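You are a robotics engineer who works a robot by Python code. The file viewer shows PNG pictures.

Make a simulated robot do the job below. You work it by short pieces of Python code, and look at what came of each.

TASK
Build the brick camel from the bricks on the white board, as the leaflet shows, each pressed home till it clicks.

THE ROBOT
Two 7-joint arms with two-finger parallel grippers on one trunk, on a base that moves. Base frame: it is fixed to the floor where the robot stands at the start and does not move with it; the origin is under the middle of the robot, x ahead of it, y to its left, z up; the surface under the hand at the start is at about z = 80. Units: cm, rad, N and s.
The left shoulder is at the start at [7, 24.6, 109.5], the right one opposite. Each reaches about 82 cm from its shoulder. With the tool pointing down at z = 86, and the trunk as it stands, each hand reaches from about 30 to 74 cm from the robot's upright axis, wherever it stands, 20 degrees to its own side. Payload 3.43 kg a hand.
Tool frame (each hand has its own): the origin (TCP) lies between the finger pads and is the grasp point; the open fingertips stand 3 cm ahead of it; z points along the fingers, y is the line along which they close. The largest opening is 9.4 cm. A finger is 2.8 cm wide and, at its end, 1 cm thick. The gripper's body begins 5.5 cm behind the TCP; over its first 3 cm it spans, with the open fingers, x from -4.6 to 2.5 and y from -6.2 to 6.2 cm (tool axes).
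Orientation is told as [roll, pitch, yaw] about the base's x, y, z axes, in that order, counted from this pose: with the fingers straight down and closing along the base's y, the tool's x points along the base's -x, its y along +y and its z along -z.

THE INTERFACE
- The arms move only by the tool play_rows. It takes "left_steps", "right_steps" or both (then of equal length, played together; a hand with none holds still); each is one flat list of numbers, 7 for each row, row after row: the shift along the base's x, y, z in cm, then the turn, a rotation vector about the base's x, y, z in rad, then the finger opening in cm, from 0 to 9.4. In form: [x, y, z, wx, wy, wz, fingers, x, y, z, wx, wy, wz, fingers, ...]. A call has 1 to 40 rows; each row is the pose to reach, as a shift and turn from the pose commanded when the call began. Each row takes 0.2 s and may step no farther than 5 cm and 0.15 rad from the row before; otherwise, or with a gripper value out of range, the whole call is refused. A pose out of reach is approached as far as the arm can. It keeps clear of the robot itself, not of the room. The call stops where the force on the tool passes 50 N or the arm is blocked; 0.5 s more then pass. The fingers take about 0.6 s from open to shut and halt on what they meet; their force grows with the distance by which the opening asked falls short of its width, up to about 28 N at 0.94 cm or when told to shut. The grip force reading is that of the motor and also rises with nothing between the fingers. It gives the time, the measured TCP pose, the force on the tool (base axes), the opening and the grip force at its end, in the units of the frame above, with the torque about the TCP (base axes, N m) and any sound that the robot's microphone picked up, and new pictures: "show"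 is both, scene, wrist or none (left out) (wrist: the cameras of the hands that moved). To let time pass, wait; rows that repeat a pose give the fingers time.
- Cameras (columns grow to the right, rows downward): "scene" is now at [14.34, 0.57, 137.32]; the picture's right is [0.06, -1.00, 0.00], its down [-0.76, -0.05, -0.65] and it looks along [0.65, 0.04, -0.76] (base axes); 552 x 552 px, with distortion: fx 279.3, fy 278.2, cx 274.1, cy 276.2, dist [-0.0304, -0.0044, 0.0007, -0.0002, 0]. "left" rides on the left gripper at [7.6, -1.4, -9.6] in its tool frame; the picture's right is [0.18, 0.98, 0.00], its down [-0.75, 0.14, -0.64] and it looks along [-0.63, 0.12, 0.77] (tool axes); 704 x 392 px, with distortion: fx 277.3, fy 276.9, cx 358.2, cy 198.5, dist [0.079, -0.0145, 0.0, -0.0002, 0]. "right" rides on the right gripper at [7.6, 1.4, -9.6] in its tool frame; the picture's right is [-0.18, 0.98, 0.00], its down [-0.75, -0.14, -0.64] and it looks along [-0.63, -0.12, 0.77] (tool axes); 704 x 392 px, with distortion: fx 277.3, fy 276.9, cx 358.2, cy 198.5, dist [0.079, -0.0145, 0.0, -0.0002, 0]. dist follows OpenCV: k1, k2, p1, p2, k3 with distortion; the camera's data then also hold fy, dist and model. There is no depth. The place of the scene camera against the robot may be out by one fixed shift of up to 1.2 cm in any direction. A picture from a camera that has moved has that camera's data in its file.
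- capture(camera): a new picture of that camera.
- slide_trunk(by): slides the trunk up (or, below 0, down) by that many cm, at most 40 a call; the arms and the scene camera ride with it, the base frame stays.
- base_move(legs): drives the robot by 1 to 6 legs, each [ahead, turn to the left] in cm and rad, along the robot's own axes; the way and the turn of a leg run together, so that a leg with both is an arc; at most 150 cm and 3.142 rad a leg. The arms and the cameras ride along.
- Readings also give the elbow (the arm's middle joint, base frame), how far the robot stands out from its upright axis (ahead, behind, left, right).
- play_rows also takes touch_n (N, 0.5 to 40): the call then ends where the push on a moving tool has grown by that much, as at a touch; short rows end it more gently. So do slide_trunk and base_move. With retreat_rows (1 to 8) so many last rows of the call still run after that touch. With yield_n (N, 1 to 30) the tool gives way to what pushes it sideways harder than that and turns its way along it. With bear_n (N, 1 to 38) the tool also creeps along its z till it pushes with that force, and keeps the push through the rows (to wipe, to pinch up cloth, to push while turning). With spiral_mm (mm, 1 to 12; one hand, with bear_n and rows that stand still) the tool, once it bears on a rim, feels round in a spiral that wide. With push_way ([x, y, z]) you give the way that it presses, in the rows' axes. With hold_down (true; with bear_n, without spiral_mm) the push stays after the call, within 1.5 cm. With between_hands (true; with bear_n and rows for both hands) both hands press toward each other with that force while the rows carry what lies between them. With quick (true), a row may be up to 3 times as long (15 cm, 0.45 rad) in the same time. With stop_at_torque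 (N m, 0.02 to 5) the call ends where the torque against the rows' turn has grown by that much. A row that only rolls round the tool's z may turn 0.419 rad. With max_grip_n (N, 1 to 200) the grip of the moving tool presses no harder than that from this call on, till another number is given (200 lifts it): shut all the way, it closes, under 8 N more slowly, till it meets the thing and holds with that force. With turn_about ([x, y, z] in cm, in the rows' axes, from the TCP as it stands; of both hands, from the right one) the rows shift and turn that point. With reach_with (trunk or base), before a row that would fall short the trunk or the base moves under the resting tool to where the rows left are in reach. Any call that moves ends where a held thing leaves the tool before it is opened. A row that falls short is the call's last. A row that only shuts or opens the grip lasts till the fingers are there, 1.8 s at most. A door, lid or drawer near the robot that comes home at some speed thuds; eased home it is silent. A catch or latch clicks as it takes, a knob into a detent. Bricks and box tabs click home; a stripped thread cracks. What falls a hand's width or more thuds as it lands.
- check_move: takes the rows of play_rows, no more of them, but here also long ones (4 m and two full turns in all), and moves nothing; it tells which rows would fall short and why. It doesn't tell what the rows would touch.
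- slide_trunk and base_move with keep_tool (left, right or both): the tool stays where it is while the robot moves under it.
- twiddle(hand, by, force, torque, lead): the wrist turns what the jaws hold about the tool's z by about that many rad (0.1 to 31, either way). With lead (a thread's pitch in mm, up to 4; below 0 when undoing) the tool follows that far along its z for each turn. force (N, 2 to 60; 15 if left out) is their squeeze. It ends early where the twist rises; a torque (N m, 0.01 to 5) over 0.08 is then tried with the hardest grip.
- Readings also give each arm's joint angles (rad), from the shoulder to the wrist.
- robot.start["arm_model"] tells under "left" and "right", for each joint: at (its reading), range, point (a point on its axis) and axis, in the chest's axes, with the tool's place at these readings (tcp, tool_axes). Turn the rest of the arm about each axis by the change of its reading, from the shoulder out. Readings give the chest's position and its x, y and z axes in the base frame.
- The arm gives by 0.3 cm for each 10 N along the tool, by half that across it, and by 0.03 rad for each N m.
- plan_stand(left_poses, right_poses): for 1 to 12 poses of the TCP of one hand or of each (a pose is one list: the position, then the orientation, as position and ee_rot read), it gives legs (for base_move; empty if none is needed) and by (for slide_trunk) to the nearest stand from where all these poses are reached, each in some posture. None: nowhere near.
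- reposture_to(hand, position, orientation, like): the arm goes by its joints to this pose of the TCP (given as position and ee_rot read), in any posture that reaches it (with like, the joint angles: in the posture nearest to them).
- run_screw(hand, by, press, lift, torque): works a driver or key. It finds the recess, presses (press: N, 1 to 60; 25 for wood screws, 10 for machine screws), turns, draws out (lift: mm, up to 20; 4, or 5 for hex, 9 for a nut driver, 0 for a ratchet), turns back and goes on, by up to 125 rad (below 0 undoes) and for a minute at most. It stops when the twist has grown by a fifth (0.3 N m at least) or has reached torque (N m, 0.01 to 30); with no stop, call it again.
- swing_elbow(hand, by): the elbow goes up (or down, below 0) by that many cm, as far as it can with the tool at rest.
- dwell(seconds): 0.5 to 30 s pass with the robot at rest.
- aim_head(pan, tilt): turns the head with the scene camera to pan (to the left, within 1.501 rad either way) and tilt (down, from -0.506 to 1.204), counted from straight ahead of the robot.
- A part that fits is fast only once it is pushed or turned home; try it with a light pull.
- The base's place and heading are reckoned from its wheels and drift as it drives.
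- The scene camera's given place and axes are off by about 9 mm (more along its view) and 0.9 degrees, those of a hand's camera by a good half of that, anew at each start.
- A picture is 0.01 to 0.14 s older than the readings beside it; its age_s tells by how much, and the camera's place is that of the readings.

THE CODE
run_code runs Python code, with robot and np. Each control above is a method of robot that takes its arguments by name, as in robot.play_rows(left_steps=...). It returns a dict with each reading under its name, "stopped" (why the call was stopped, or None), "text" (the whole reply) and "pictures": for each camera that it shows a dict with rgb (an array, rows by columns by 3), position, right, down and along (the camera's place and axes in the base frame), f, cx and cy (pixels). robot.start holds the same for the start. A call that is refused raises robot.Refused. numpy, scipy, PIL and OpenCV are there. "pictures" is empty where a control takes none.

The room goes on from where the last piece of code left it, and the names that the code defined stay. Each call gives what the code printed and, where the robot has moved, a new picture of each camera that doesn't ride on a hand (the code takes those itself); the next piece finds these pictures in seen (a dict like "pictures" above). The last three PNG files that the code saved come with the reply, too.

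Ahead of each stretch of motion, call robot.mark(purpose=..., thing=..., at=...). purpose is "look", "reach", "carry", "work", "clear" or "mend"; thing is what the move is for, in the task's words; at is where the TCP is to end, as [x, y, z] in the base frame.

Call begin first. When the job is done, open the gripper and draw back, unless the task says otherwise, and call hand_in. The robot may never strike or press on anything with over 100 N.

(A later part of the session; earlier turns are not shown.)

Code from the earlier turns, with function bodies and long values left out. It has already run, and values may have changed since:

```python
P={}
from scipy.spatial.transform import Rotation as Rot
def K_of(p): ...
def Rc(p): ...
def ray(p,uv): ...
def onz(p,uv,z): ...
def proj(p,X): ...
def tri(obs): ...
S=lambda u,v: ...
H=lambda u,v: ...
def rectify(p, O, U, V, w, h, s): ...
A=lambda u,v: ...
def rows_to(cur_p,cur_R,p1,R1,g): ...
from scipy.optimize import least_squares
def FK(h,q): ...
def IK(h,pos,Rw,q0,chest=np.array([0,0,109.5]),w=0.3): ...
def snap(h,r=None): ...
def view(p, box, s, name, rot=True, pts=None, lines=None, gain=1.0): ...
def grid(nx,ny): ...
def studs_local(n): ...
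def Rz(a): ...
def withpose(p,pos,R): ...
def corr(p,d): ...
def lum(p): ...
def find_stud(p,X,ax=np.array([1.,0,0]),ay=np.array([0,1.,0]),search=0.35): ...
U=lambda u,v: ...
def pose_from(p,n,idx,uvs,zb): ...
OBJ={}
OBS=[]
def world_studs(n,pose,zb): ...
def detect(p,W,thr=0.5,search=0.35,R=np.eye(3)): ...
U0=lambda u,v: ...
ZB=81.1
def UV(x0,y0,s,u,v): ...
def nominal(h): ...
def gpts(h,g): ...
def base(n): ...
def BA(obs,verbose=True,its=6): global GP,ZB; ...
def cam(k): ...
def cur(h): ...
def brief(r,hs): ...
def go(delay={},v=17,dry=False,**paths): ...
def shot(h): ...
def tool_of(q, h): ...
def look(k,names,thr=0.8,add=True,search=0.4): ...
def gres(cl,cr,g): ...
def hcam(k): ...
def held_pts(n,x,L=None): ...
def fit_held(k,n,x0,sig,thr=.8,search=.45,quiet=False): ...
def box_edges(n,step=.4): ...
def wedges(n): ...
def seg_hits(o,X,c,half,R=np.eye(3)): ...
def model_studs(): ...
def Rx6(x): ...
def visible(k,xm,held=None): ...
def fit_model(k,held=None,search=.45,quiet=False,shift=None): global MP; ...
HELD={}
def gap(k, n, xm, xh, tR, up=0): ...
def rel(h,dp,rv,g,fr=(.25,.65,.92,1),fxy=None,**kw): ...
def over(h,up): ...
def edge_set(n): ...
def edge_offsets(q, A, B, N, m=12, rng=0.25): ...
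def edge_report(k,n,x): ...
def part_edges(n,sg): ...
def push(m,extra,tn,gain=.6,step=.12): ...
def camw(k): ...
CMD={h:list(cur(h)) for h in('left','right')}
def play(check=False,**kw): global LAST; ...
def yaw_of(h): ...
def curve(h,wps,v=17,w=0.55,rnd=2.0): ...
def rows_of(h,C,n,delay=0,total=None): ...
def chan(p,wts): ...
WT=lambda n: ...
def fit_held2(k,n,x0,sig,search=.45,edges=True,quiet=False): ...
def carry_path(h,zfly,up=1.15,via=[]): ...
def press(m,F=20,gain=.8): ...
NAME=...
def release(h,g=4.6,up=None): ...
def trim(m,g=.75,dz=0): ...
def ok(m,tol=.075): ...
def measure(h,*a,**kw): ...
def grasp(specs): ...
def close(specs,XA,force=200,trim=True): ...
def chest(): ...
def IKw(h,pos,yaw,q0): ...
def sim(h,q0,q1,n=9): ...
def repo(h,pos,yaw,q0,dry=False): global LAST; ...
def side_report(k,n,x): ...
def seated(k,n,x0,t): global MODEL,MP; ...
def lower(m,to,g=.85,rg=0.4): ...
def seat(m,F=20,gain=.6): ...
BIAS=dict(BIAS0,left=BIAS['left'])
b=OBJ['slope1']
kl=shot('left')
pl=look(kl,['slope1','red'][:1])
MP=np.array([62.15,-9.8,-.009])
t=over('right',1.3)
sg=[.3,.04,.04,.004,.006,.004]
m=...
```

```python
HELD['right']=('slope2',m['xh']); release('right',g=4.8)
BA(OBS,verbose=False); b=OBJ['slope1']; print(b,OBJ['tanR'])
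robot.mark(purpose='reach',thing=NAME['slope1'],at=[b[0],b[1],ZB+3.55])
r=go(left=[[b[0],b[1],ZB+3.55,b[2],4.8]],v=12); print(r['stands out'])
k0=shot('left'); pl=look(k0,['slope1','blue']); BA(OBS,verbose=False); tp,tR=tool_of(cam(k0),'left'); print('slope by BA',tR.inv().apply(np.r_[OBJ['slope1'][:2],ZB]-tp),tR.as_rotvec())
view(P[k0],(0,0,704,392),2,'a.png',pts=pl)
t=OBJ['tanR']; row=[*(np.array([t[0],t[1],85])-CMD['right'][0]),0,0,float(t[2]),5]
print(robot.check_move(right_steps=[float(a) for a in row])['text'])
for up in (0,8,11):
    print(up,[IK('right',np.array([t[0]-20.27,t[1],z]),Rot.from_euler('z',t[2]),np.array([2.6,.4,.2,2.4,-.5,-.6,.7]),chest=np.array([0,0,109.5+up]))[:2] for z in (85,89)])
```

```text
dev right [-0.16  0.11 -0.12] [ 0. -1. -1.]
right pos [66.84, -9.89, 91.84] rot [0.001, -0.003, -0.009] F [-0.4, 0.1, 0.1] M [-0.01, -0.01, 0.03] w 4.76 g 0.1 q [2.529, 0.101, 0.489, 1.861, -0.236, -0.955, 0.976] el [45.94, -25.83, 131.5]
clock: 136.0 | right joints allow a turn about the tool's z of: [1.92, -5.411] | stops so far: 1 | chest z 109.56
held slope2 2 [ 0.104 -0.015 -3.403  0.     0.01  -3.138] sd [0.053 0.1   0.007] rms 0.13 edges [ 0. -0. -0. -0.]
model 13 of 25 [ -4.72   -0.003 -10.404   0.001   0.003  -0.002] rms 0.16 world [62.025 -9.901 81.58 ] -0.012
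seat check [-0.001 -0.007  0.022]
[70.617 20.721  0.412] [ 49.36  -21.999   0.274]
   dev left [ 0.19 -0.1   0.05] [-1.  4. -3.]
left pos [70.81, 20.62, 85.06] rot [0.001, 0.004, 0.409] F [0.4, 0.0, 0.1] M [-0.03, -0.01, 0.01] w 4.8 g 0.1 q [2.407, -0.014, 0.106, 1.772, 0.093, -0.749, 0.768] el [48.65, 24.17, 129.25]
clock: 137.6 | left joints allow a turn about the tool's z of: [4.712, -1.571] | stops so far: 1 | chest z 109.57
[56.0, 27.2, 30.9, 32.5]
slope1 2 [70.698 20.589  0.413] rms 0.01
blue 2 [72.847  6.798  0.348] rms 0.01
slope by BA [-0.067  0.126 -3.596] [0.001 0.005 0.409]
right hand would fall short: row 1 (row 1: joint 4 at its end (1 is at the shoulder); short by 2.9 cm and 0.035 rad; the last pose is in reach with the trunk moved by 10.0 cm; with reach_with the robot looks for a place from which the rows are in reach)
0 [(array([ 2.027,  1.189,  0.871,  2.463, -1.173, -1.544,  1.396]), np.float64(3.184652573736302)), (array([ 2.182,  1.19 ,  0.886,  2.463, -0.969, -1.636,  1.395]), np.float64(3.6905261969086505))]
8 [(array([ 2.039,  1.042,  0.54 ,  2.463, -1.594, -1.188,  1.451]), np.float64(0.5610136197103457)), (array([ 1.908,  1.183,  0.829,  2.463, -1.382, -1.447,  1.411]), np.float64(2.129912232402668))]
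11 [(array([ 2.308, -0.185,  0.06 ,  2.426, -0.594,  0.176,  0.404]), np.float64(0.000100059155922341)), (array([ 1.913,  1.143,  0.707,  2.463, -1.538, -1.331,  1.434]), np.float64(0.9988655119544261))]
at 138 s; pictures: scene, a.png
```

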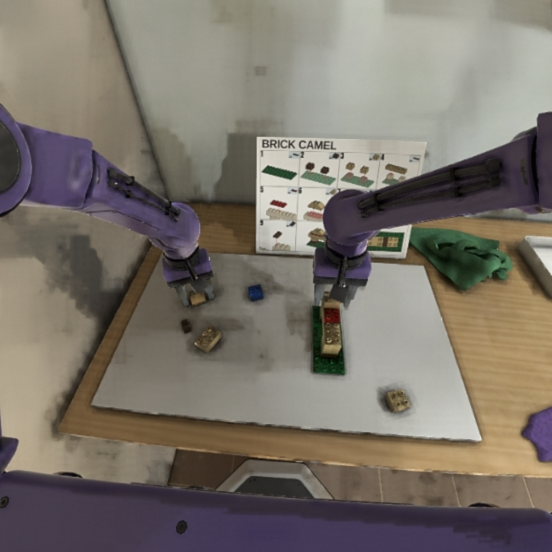

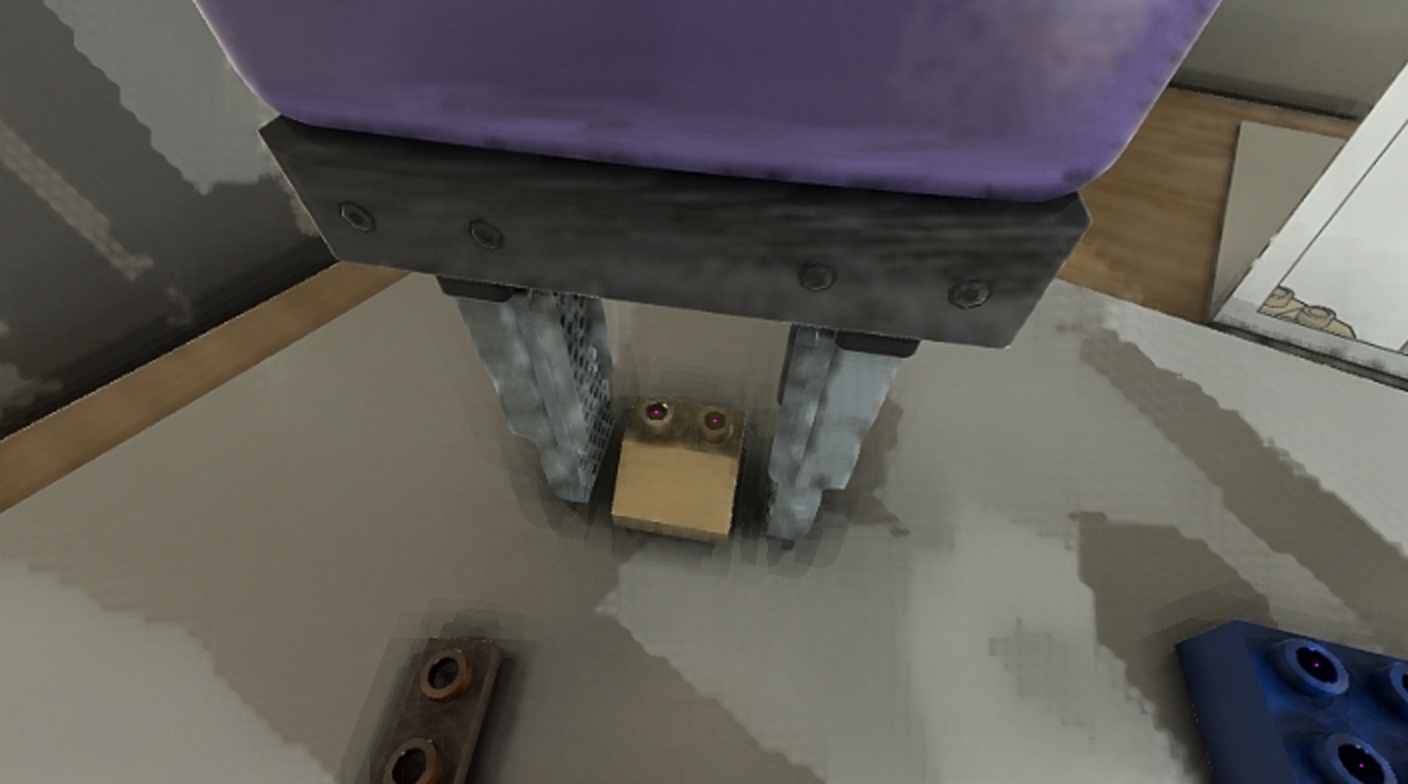

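```python
SP=dict(left=('slope1',k0,3.55,0)); XA={'left':np.r_[tR.inv().apply(np.r_[OBJ['slope1'][:2],ZB]-tp),-.001,-.004,.003]}
fit_held2(k0,'slope1',XA['left'],[.3,.3,.3,.003,.003,.02])
close(SP,XA)
c=CMD['right'][0]; cl=CMD['left'][0]
robot.mark(purpose='carry',thing=NAME['slope1'],at=[float(a) for a in over('left',0)[:3]])
r=go(left=[[cl[0],cl[1],88,yaw_of('left'),1.5],[70.5,18.5,95.5,.35,1.5]],right=[[c[0],c[1],95.5,yaw_of('right'),4.8],[66.5,-13,96.5,.05,5]]); print(r['stands out'])
before={h:cur(h)[0] for h in CMD}; pose0=np.array(r['robot x, y, heading'])
r=robot.base_move(legs=[[-5.5,0]]); LAST=r; brief(r,['left','right']); print(r['robot x, y, heading'],r['chest position'],r['chest axes'],r['stands out'])
for h in CMD: CMD[h]=list(cur(h))
CH=np.array(r['chest position']); RB=Rot.from_euler('z',r['chest axes'][0][1])
def chest(): return np.array([CH[0],CH[1],LAST['chest position'][2]])
```

```text
held slope1 2 [-0.025  0.135 -3.678 -0.001 -0.003  0.008] sd [0.032 0.062 0.003] rms 0.19 edges [ 0.  -0.   1.7]
   dev left [ 0.13 -0.09  0.01] [-1.  3. -2.]
left pos [70.8, 20.61, 85.03] rot [0.001, 0.004, 0.409] F [0.3, 0.5, 0.1] M [0.03, -0.02, -0.02] w 3.08 g 28.2 q [2.407, -0.014, 0.106, 1.772, 0.093, -0.747, 0.768] el [48.65, 24.17, 129.25]
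clock: 138.3 | left joints allow a turn about the tool's z of: [4.712, -1.571] | stops so far: 1 | chest z 109.57
held slope1 2 [-0.041  0.024 -3.519  0.002  0.003 -0.006] sd [0.029 0.052 0.009] rms 0.44 edges [-0.   0.1  1.8 -0.1]
   dev left [-0.21  0.08  0.11] [-0. -4.  6.]
   dev right [-0.1   0.12  0.03] [-2.  1. -6.]
left pos [70.29, 18.58, 95.61] rot [-0.002, -0.004, 0.356] F [0.1, 0.1, 0.7] M [-0.01, 0.03, 0.01] w 3.08 g 28.1 q [2.655, -0.009, 0.166, 1.789, 0.18, -1.014, 0.833] el [43.17, 24.06, 133.68]
right pos [66.4, -12.88, 96.53] rot [-0.002, 0.001, 0.044] F [0.6, 0.3, -0.1] M [-0.03, 0.01, 0.01] w 4.94 g 0.0 q [2.639, 0.222, 0.483, 1.897, -0.22, -1.096, 0.927] el [43.27, -29.63, 133.3]
clock: 140.5 | left joints allow a turn about the tool's z of: [5.411, -1.396] | right joints allow a turn about the tool's z of: [2.269, -5.236] | stops so far: 1 | chest z 109.55
[55.7, 27.2, 30.9, 36.3]
left pos [64.6, 18.63, 95.75] rot [-0.002, -0.008, 0.356] F [-0.5, 0.1, 0.4] M [0.0, 0.0, -0.02] w 3.08 g 27.9 q [2.655, -0.009, 0.166, 1.789, 0.18, -1.012, 0.833] el [37.74, 23.59, 134.08]
right pos [60.76, -12.93, 96.75] rot [-0.003, -0.004, 0.045] F [-0.9, -0.2, 0.7] M [0.01, -0.05, -0.01] w 4.94 g 0.0 q [2.637, 0.222, 0.483, 1.895, -0.218, -1.098, 0.927] el [37.93, -29.56, 133.33]
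clock: 141.9 | stops so far: 1 | chest z 109.58
[14.93, -0.14, 0.004] [14.34, -0.04, 109.58] [[1.0, 0.0039, 0.0026], [-0.0039, 1.0, 0.0], [-0.0026, 0.0, 1.0]] [55.4, 27.2, 30.9, 36.3]
at 142 s; pictures: scene, b.png
```

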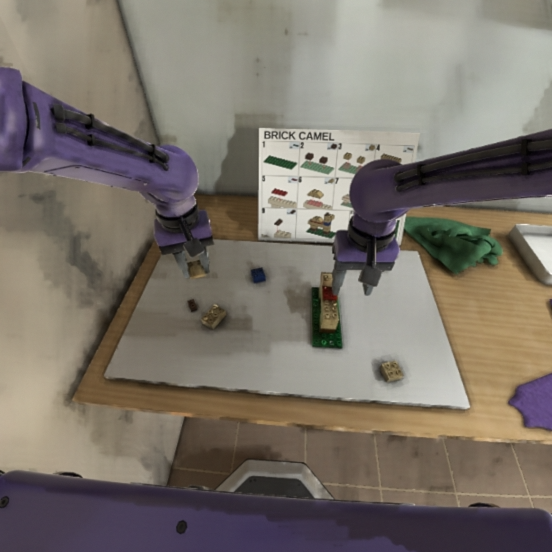

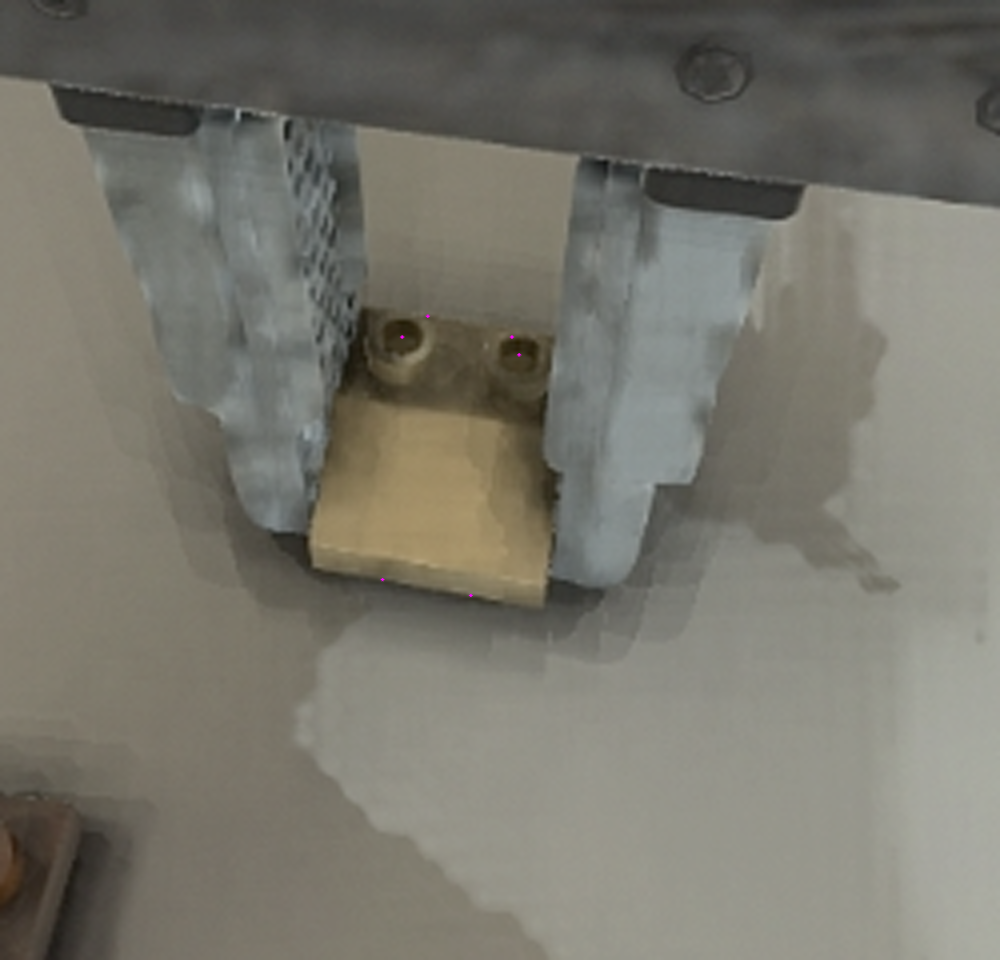

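```python
k=shot('right'); print(MP); xm,p2,tR=fit_model(k,search=.55); view(P[k],(0,0,704,392),2,'b.png',pts=p2)
off=MP[:2]-np.array([62.07,-9.87]); print('shift of the frame',off)
for n in('tanR','blue','head','ear'): OBJ[n][:2]+=off
t=OBJ['tanR']; robot.mark(purpose='reach',thing=NAME['tanR'],at=[t[0],t[1],ZB+3.6])
r=go(right=[[55,-18.5,95,.15,5],[t[0],t[1],89.8,t[2],5],[t[0],t[1],87.3,t[2],5]])
kr=shot('right'); pr=look(kr,['tanR'],add=False); view(P[kr],(0,0,704,392),2,'a.png',pts=pr)
MP=MP+[.2,0,0]; t=over('left',3.2); repo('left',t[:3],t[3],[2.3,-.25,.8,1.35,-.25,-1.25,1.35],dry=True)
```

```text
[62.025 -9.901 -0.012]
model 23 of 25 [  1.501   3.034 -15.261   0.003   0.004  -0.057] rms 0.14 world [62.07  -9.712 81.499] -0.012
shift of the frame [0.    0.158]
   dev right [ 0.22 -0.03 -0.52] [ 5.  1. -2.]
right pos [49.58, -21.87, 86.78] rot [0.005, 0.0, 0.272] F [-1.0, -0.2, -1.5] M [-0.06, -0.01, 0.03] w 4.94 g 0.2 q [2.737, 0.389, 0.195, 2.407, -0.721, -0.653, 0.742] el [35.26, -35.0, 133.42]
clock: 144.0 | right joints allow a turn about the tool's z of: [3.491, -4.363] | stops so far: 1 | chest z 109.57
tanR 4 [ 49.366 -22.09    0.275] rms 0.12
aim [ 2.228 -0.254  0.828  1.194 -0.151 -1.39   1.338] 0.0 [ 44.25   15.333 124.775]
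   [64.4 18.6 95.6] [ 0. -0. -1.] elbow [ 37.3  23.9 133.8]
   [65.3 15.2 95.3] [-0.    0.02 -1.  ] elbow [ 38.6  22.8 132.9]
   [65.8 11.6 95.1] [-0.01  0.04 -1.  ] elbow [ 39.7  21.7 131.9]
   [66.1  8.  94.8] [-0.01  0.05 -1.  ] elbow [ 40.7  20.6 130.8]
   [66.1  4.3 94.7] [-0.01  0.06 -1.  ] elbow [ 41.6  19.5 129.7]
   [65.8  0.6 94.6] [-0.    0.05 -1.  ] elbow [ 42.4  18.4 128.5]
   [65.3 -3.  94.7] [ 0.    0.04 -1.  ] elbow [ 43.1  17.4 127.3]
   [64.7 -6.5 94.9] [ 0.    0.02 -1.  ] elbow [ 43.8  16.3 126.1]
   [63.9 -9.8 95.2] [ 0. -0. -1.] elbow [ 44.3  15.3 124.8]
at 144 s; pictures: scene, b.png, a.png
```

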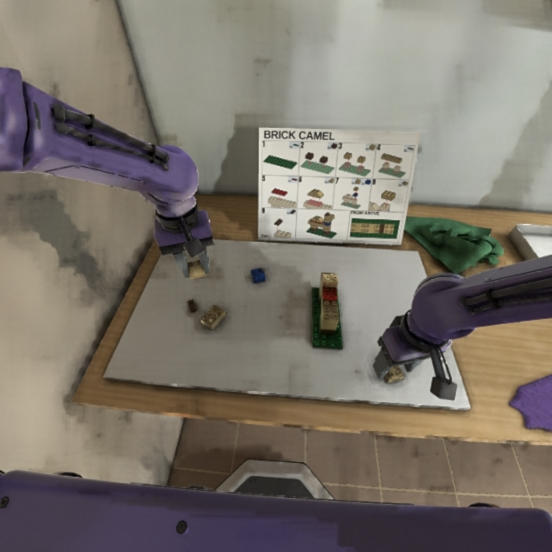

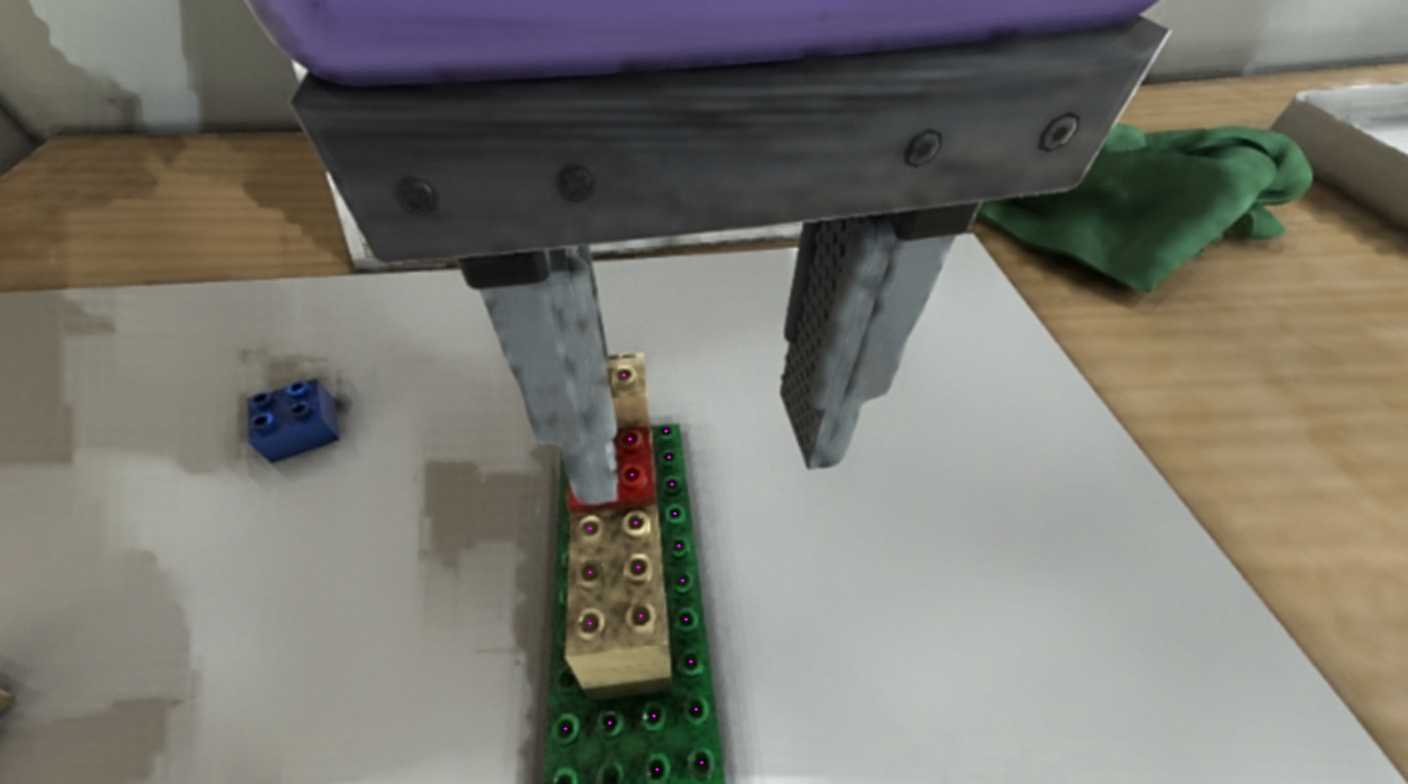

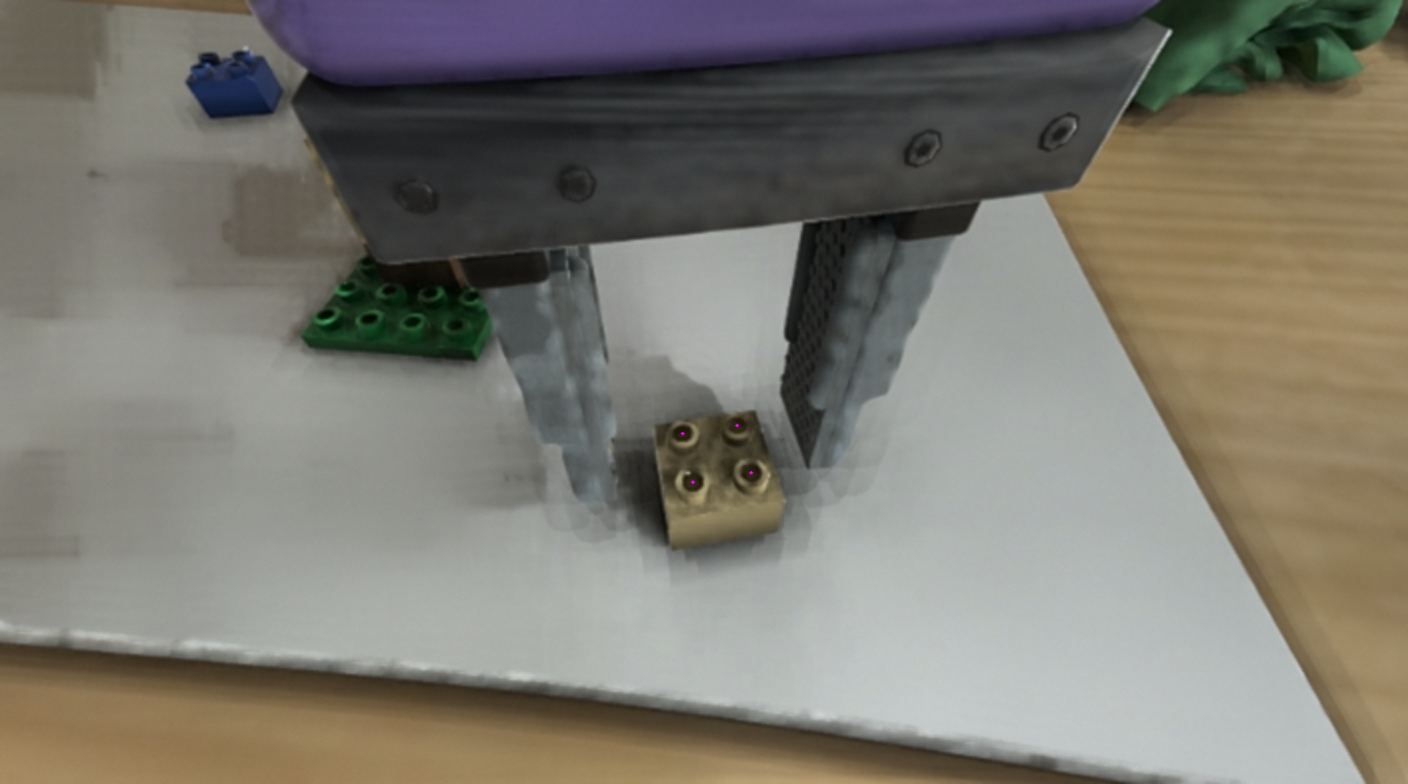

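```python
CMD['right'][0]=CMD['right'][0]+[.08,0,-.2]
robot.mark(purpose='carry',thing=NAME['slope1'],at=[float(a) for a in over('left',0)[:3]])
t=over('left',4.1); r=repo('left',[t[0]-.3,t[1],t[2]],t[3],[2.25,-.25,.83,1.2,-.15,-1.4,1.34])
HELD['left']=('slope1',np.array([0,.015,-3.56,0,0,0])); BIAS['left']=np.array([.0,.005,.0])
m=measure('left',sig=[.3,.04,.05,.004,.006,.004])
```

```text
aim [ 2.249 -0.247  0.837  1.204 -0.138 -1.404  1.345] 0.0 [ 43.954  15.488 125.305]
left pos [63.61, -9.86, 96.02] rot [0.002, 0.0, -0.013] F [-0.3, -1.1, 0.9] M [0.04, 0.0, -0.01] w 3.08 g 27.9 q [2.225, -0.222, 0.883, 1.215, -0.197, -1.421, 1.388] el [44.82, 16.11, 125.04]
clock: 145.6 | stops so far: 1 | chest z 109.6
[54.6, 27.2, 31.1, 41.7]
held slope1 2 [ 0.401  0.055 -3.812 -0.001  0.001  0.001] sd [0.045 0.078 0.006] rms 0.54 edges [-0.2 -0.3  1.1  0.8]
model 13 of 22 [ -1.548  -0.098 -14.624   0.002   0.      0.   ] rms 0.2 world [62.249 -9.836 81.509] -0.012
to seat: part [-0.349 -0.156 -3.772] turn [ 0.003 -0.    -0.   ]
   less bias [-0.349 -0.161 -3.772]
at 146 s; pictures: scene, a.png
```

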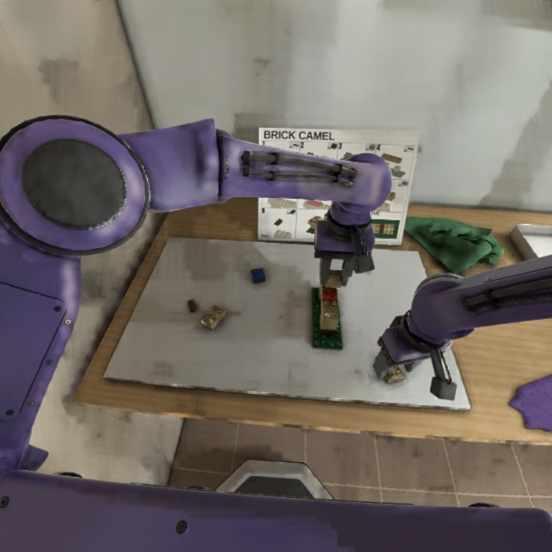

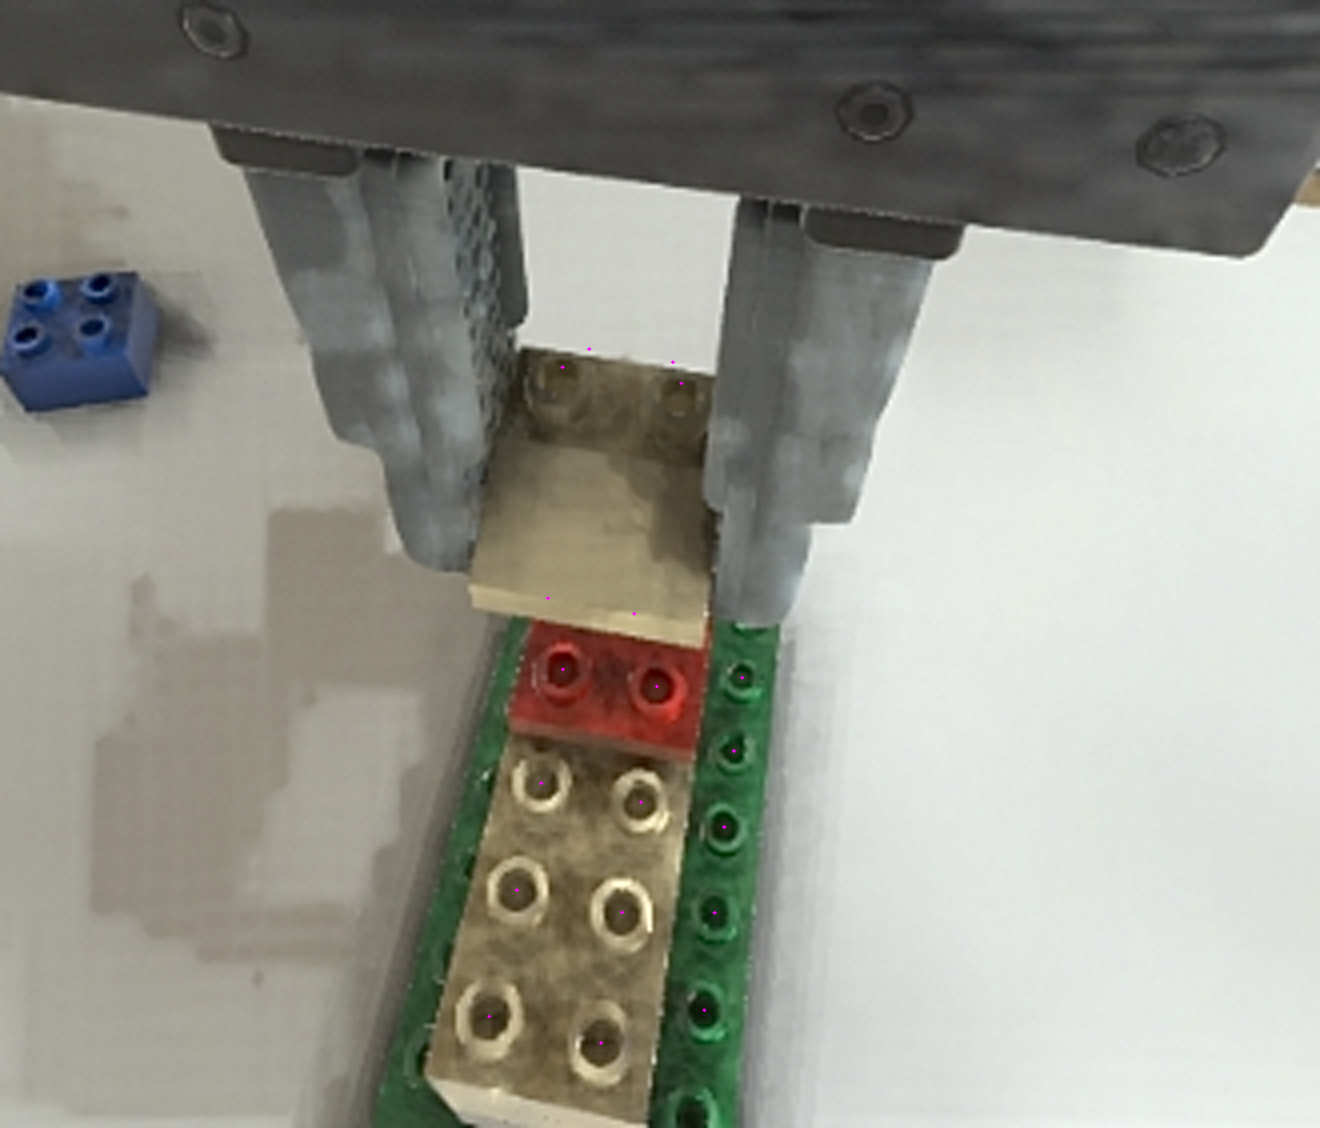

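```python
def fit_edges(k,n,x0,sig,quiet=False,N=2.5):
    q=hcam(k); x=np.array(x0,float); ed,b=part_edges(n,1 if np.cos(x[5])>0 else -1); T=lambda p,x:Rx6(x).apply(p)+x[:3]
    for it in range(2):
        E=[]
        for xx,z in ed:
            o,nn=edge_offsets(q,T([xx,-b,z],x),T([xx,b,z],x),N)
            for (off,gm),yy in zip(o,(-b*6/11,b*6/11)):
                if gm>8 and abs(off)<N-.4: E.append(([xx,yy,z],proj(q,T([xx,yy,z],x))[0]+off*nn,nn,.15*np.sqrt(1+(25/gm)**2)))
        s=least_squares(lambda x:np.r_[[(proj(q,T(p,x))[0]-u)@nn/s for p,u,nn,s in E],(x-x0)/np.array(sig)],x,loss='soft_l1',f_scale=1.5); x=s.x
    if not quiet: print('held by edges',n,x,(s.fun[:len(E)]*[e[3] for e in E]).round(1))
    return x,[e[1] for e in E]
xh,pts=fit_edges(m['k'],'slope1',[-.02,.018,-3.56,0,0,0],[.3,.005,.15,.001,.003,.002]); side_report(m['k'],'slope1',xh)
HELD['left']=('slope1',xh)
def measure_fixed(h,name='a.png',show=True):
    k=shot(h); n,xh=HELD[h]; _,p1=fit_edges(k,n,xh,[.3,.001,.001,.001,.001,.001])
    xm,p2,tR=fit_model(k,(n,xh)); dp,rv,e=gap(k,n,xm,xh,tR); e=e-BIAS[h]; print('to seat',e,'turn',rv)
    if show: view(P[k],(190,110,520,392),4,name,pts=p1+p2,gain=1.3)
    return dict(k=k,xh=xh,xm=xm,tR=tR,dp=dp,rv=rv,e=e,n=n,h=h)
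m=measure_fixed('left')
```

```text
held by edges slope1 [-0.095  0.018 -3.423  0.    -0.    -0.   ] [ 0.  -0.   0.  -0.1]
l90 slope1 z -3.423 outward px [[np.float64(0.26), np.float64(-2.05), 40], [np.float64(0.52), np.float64(0.46), 124]] sum -0.4
held by edges slope1 [-0.095  0.018 -3.423  0.    -0.    -0.   ] [ 0. -0.  0. -0.]
model 13 of 22 [ -1.549  -0.098 -14.624   0.002   0.      0.   ] rms 0.2 world [62.248 -9.835 81.509] -0.012
to seat [ 0.147 -0.129 -4.162] turn [0.002 0.    0.001]
at 146 s; pictures: a.png
```

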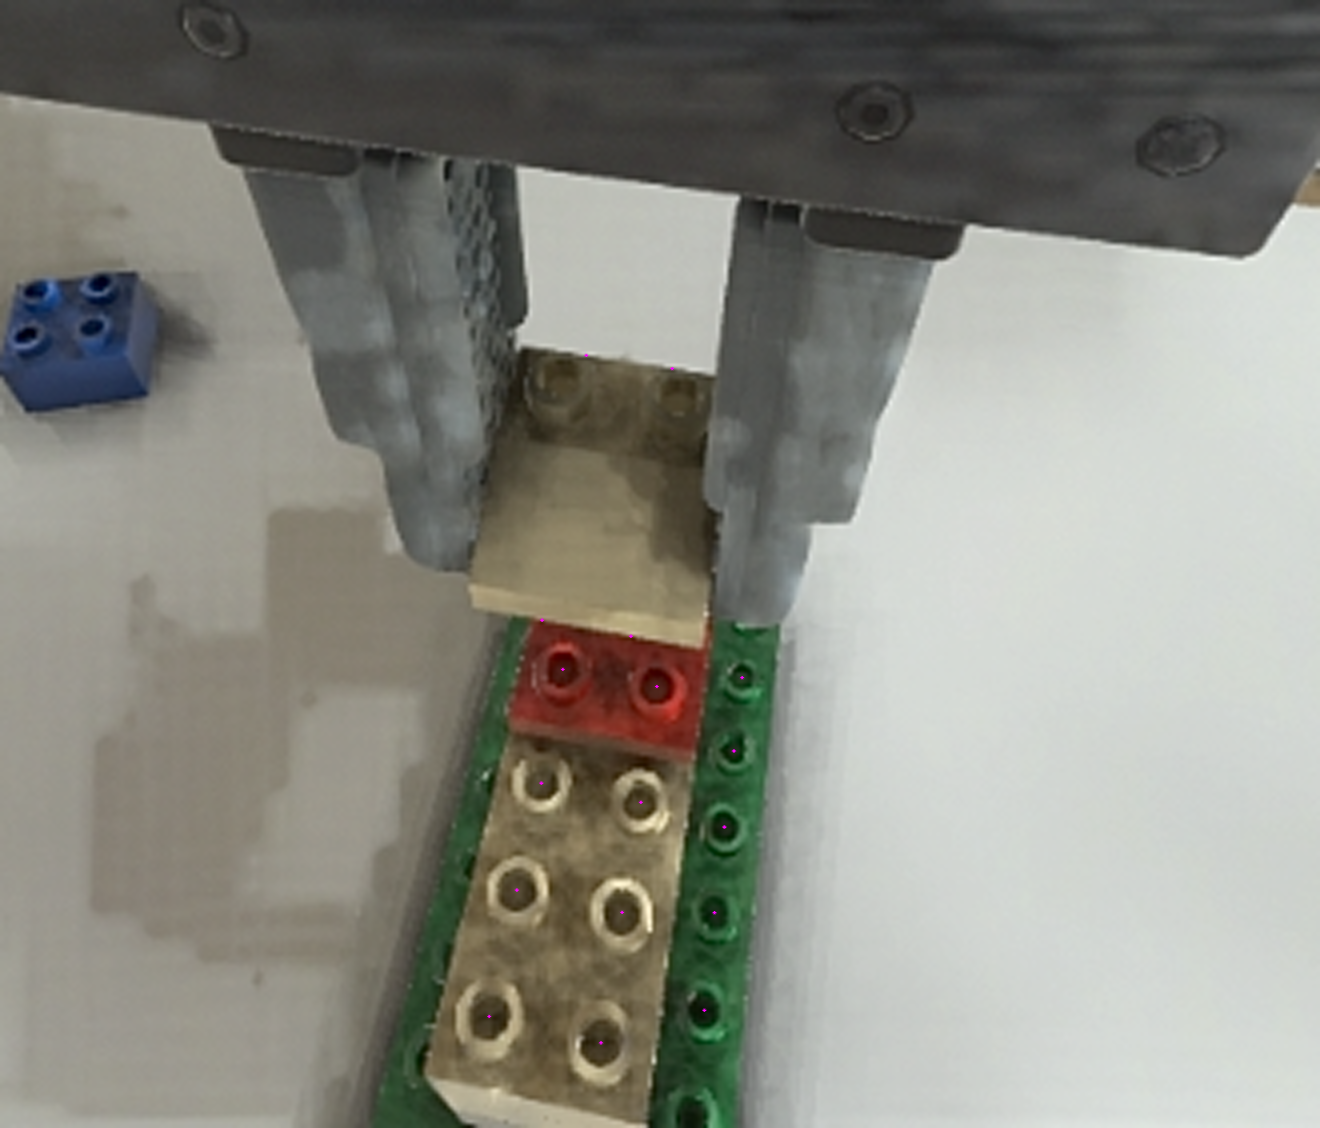

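```python
HELD['left']=('slope1',np.array([-.05,.018,-3.5,0,0,0]))
rows=[]
for z,x in((.6,-.15),(1.6,-.2),(2.5,-.2),(3.05,-.15),(3.35,0.0),(3.42,.08)): rows+=[x,-.11*min(1,z/1.6),-z,0,0,0,1.5]
r=play(left_steps=rows); m=measure_fixed('left')
```

```text
dev left [ 0.03 -0.16  0.08] [ 2. -2. -1.]
left pos [63.72, -10.03, 92.78] rot [0.002, -0.002, -0.013] F [-0.1, -0.2, -0.4] M [0.01, -0.02, -0.01] w 3.08 g 27.4 q [2.18, -0.248, 0.845, 1.225, -0.237, -1.337, 1.365] el [45.54, 15.62, 123.7]
clock: 147.2 | left joints allow a turn about the tool's z of: [5.236, -0.524] | stops so far: 1 | chest z 109.6
held by edges slope1 [-0.05   0.018 -3.5   -0.     0.     0.   ] [ 0.2  0.2 -0.5 -0.4]
model 12 of 21 [ -1.558   0.138 -11.159   0.007  -0.      0.002] rms 0.34 world [62.236 -9.806 81.523] -0.01
to seat [ 0.09   0.07  -0.619] turn [ 0.007 -0.     0.002]
at 147 s; pictures: scene, a.png
```

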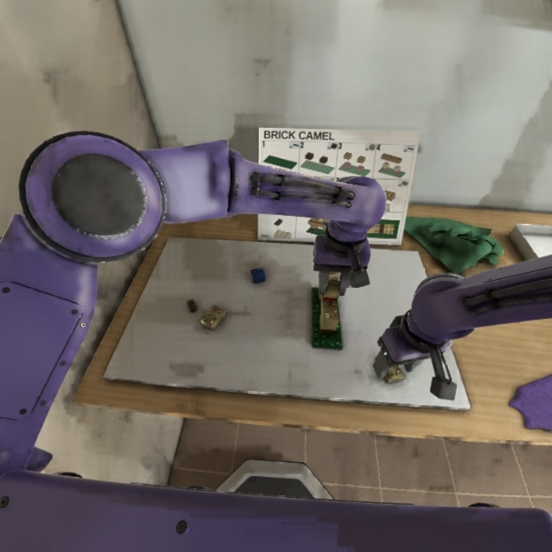

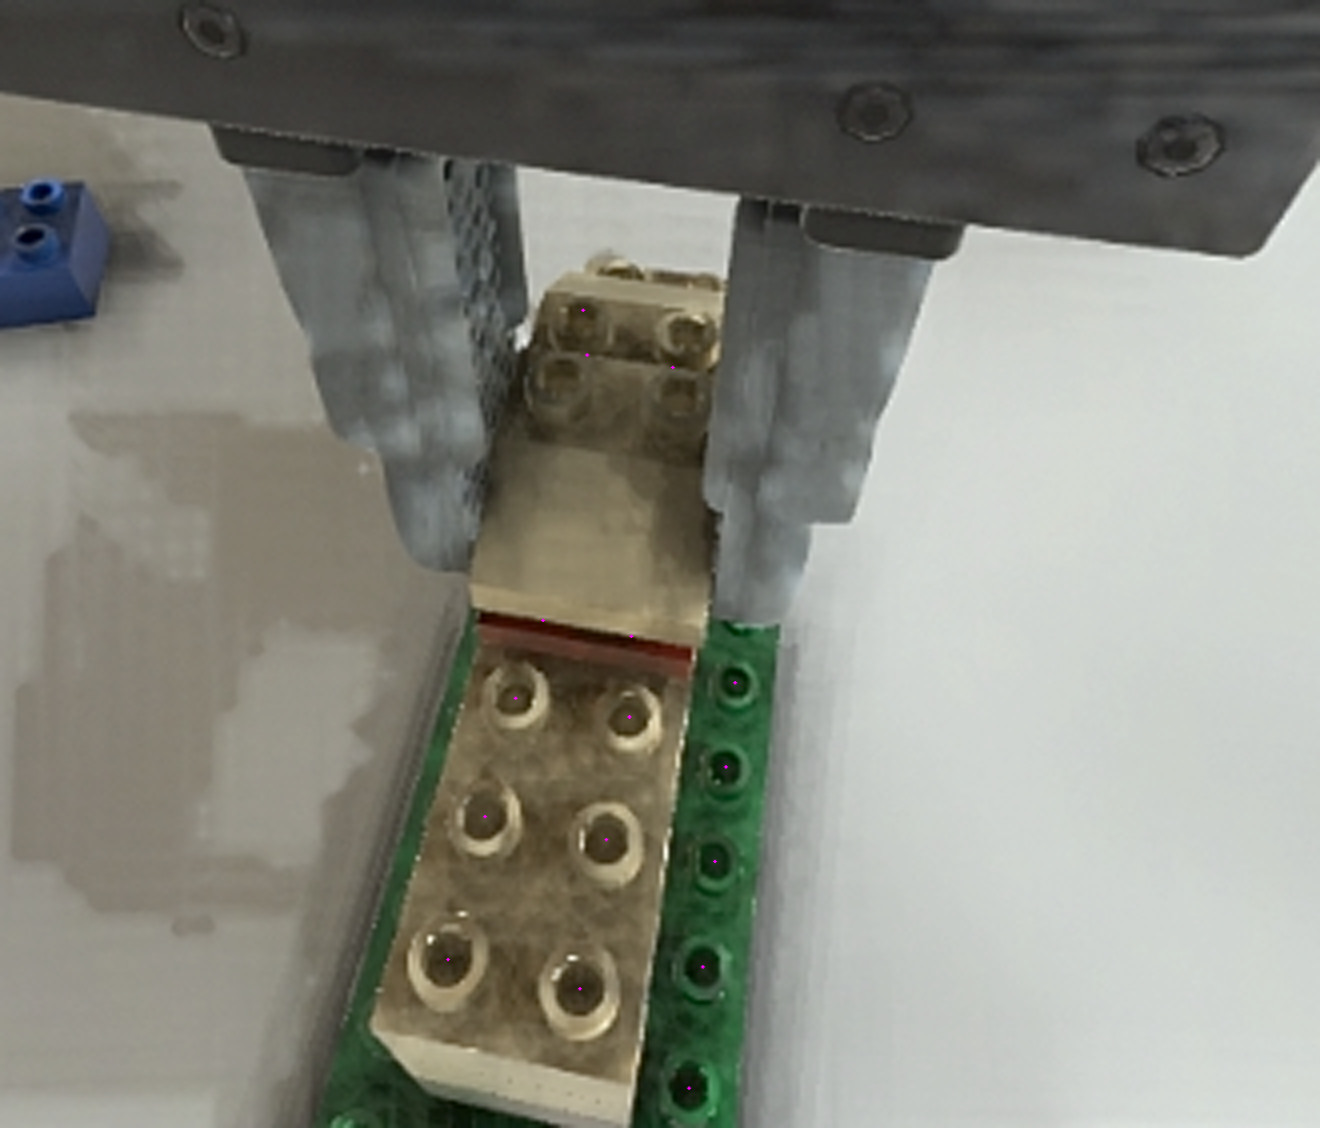

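```python
rel('left',[.12,.04,-.05],[0,0,0],1.5,fr=(.6,1),fxy=(.6,1)); m=measure_fixed('left',show=False)
if ok(m,.08):
    r=press(m,F=20,gain=.4); m=measure_fixed('left')
```

```text
dev left [-0.02 -0.06  0.  ] [ 2.  0. -1.]
left pos [63.8, -9.93, 92.67] rot [0.002, 0.0, -0.013] F [1.0, -0.4, 0.9] M [-0.01, 0.02, -0.04] w 3.08 g 28.0 q [2.162, -0.236, 0.859, 1.223, -0.262, -1.347, 1.377] el [45.72, 15.6, 123.6]
clock: 147.9 | left joints allow a turn about the tool's z of: [5.236, -0.524] | stops so far: 1 | chest z 109.59
held by edges slope1 [-0.051  0.018 -3.5   -0.     0.     0.   ] [ 0.2  0.2 -0.5 -0.4]
model 12 of 21 [ -1.658  -0.018 -11.103   0.002  -0.      0.004] rms 0.2 world [62.192 -9.95  81.486] -0.01
to seat [-0.011 -0.049 -0.562] turn [ 0.002 -0.     0.004]
   dev left [-0.09 -0.04  0.75] [-1.  0.  1.]
left pos [63.72, -9.94, 91.96] rot [0.0, 0.0, -0.011] F [-2.2, 0.7, 14.0] M [0.09, 0.18, -0.03] w 3.08 g 28.2 q [2.145, -0.244, 0.848, 1.211, -0.267, -1.335, 1.37] el [45.64, 15.6, 122.99]
clock: 149.6 | left joints allow a turn about the tool's z of: [5.061, -0.524] | heard: click | stops so far: 1 | chest z 109.55
held by edges slope1 [-0.044  0.018 -3.5    0.    -0.    -0.   ] [ 0.1  0.1 -0.1 -0.2]
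model 12 of 21 [ -1.706   0.037 -10.445   0.006   0.001  -0.001] rms 0.39 world [62.218 -9.945 81.514] -0.012
to seat [-0.048 -0.028  0.093] turn [ 0.006  0.001 -0.001]
at 150 s; pictures: scene, a.png
```

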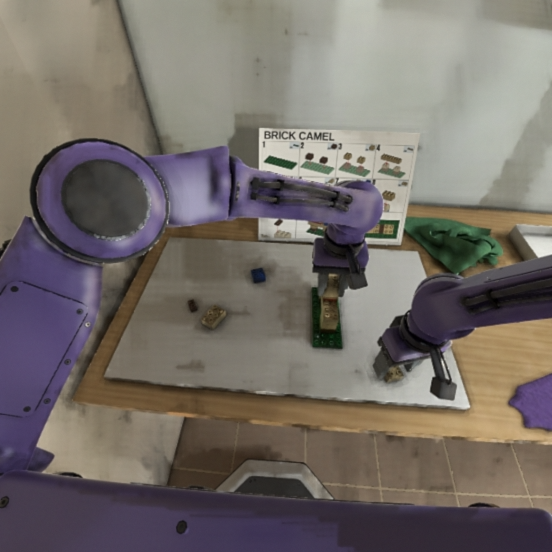

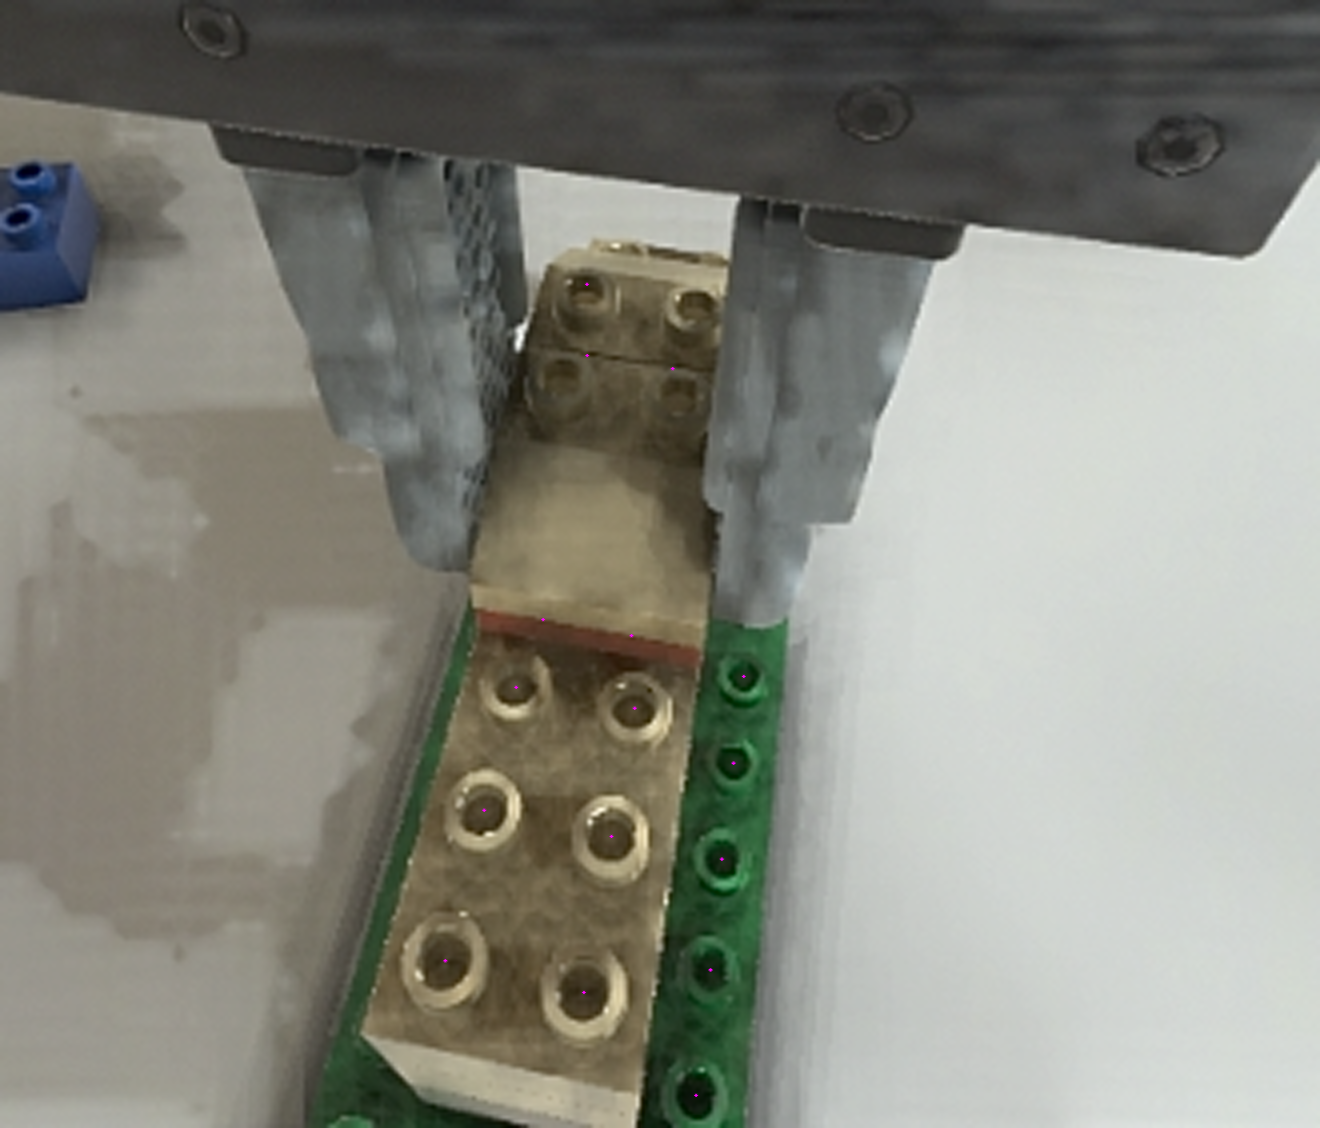

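```python
release('left',g=4.8)
c=CMD['left'][0]; b=OBJ['blue']; print(b)
robot.mark(purpose='reach',thing=NAME['blue'],at=[b[0],b[1],ZB+3.6])
r=go(left=[[c[0],c[1],96,yaw_of('left'),4.8],[66,-4,95.7,.1,5],[b[0],b[1],89.8,b[2],5],[b[0],b[1],87.3,b[2],5]]); print(r['stands out'])
kl=shot('left'); pl=look(kl,['blue'],add=False); view(P[kl],(0,0,704,392),2,'a.png',pts=pl)
kr=shot('right'); pr=look(kr,['tanR'],add=False); print(CMD['right'][0],cur('right')[0],tool_of(cam(kr),'right')[0])
```

```text
dev left [-0.06 -0.06 -0.03] [-1.  2.  1.]
left pos [63.75, -9.96, 92.01] rot [0.0, 0.002, -0.011] F [-0.9, -0.5, 0.1] M [0.02, 0.0, 0.03] w 4.77 g 0.1 q [2.154, -0.244, 0.848, 1.218, -0.264, -1.333, 1.372] el [45.53, 15.7, 122.93]
clock: 150.7 | left joints allow a turn about the tool's z of: [5.061, -0.524] | stops so far: 1 | chest z 109.51
held part not seen
[72.776  7.059  0.344]
   dev left [-0.15  0.2  -0.09] [ 0. -4.  0.]
left pos [72.63, 7.26, 87.21] rot [-0.001, -0.004, 0.344] F [0.7, 0.1, 0.7] M [-0.02, 0.02, -0.02] w 4.98 g 0.0 q [2.079, 0.045, 0.614, 1.257, -0.325, -1.206, 1.346] el [48.43, 24.36, 121.78]
clock: 153.2 | left joints allow a turn about the tool's z of: [4.887, -2.094] | stops so far: 1 | chest z 109.47
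[64.0, 27.2, 31.4, 41.8]
blue 4 [72.641  6.935  0.343] rms 0.05
tanR 4 [ 49.372 -22.093   0.278] rms 0.11
[ 49.496 -21.847  86.97 ] [ 49.5  -21.85  87.06] [ 49.534 -21.787  87.06 ]
at 153 s; pictures: scene, a.png
```

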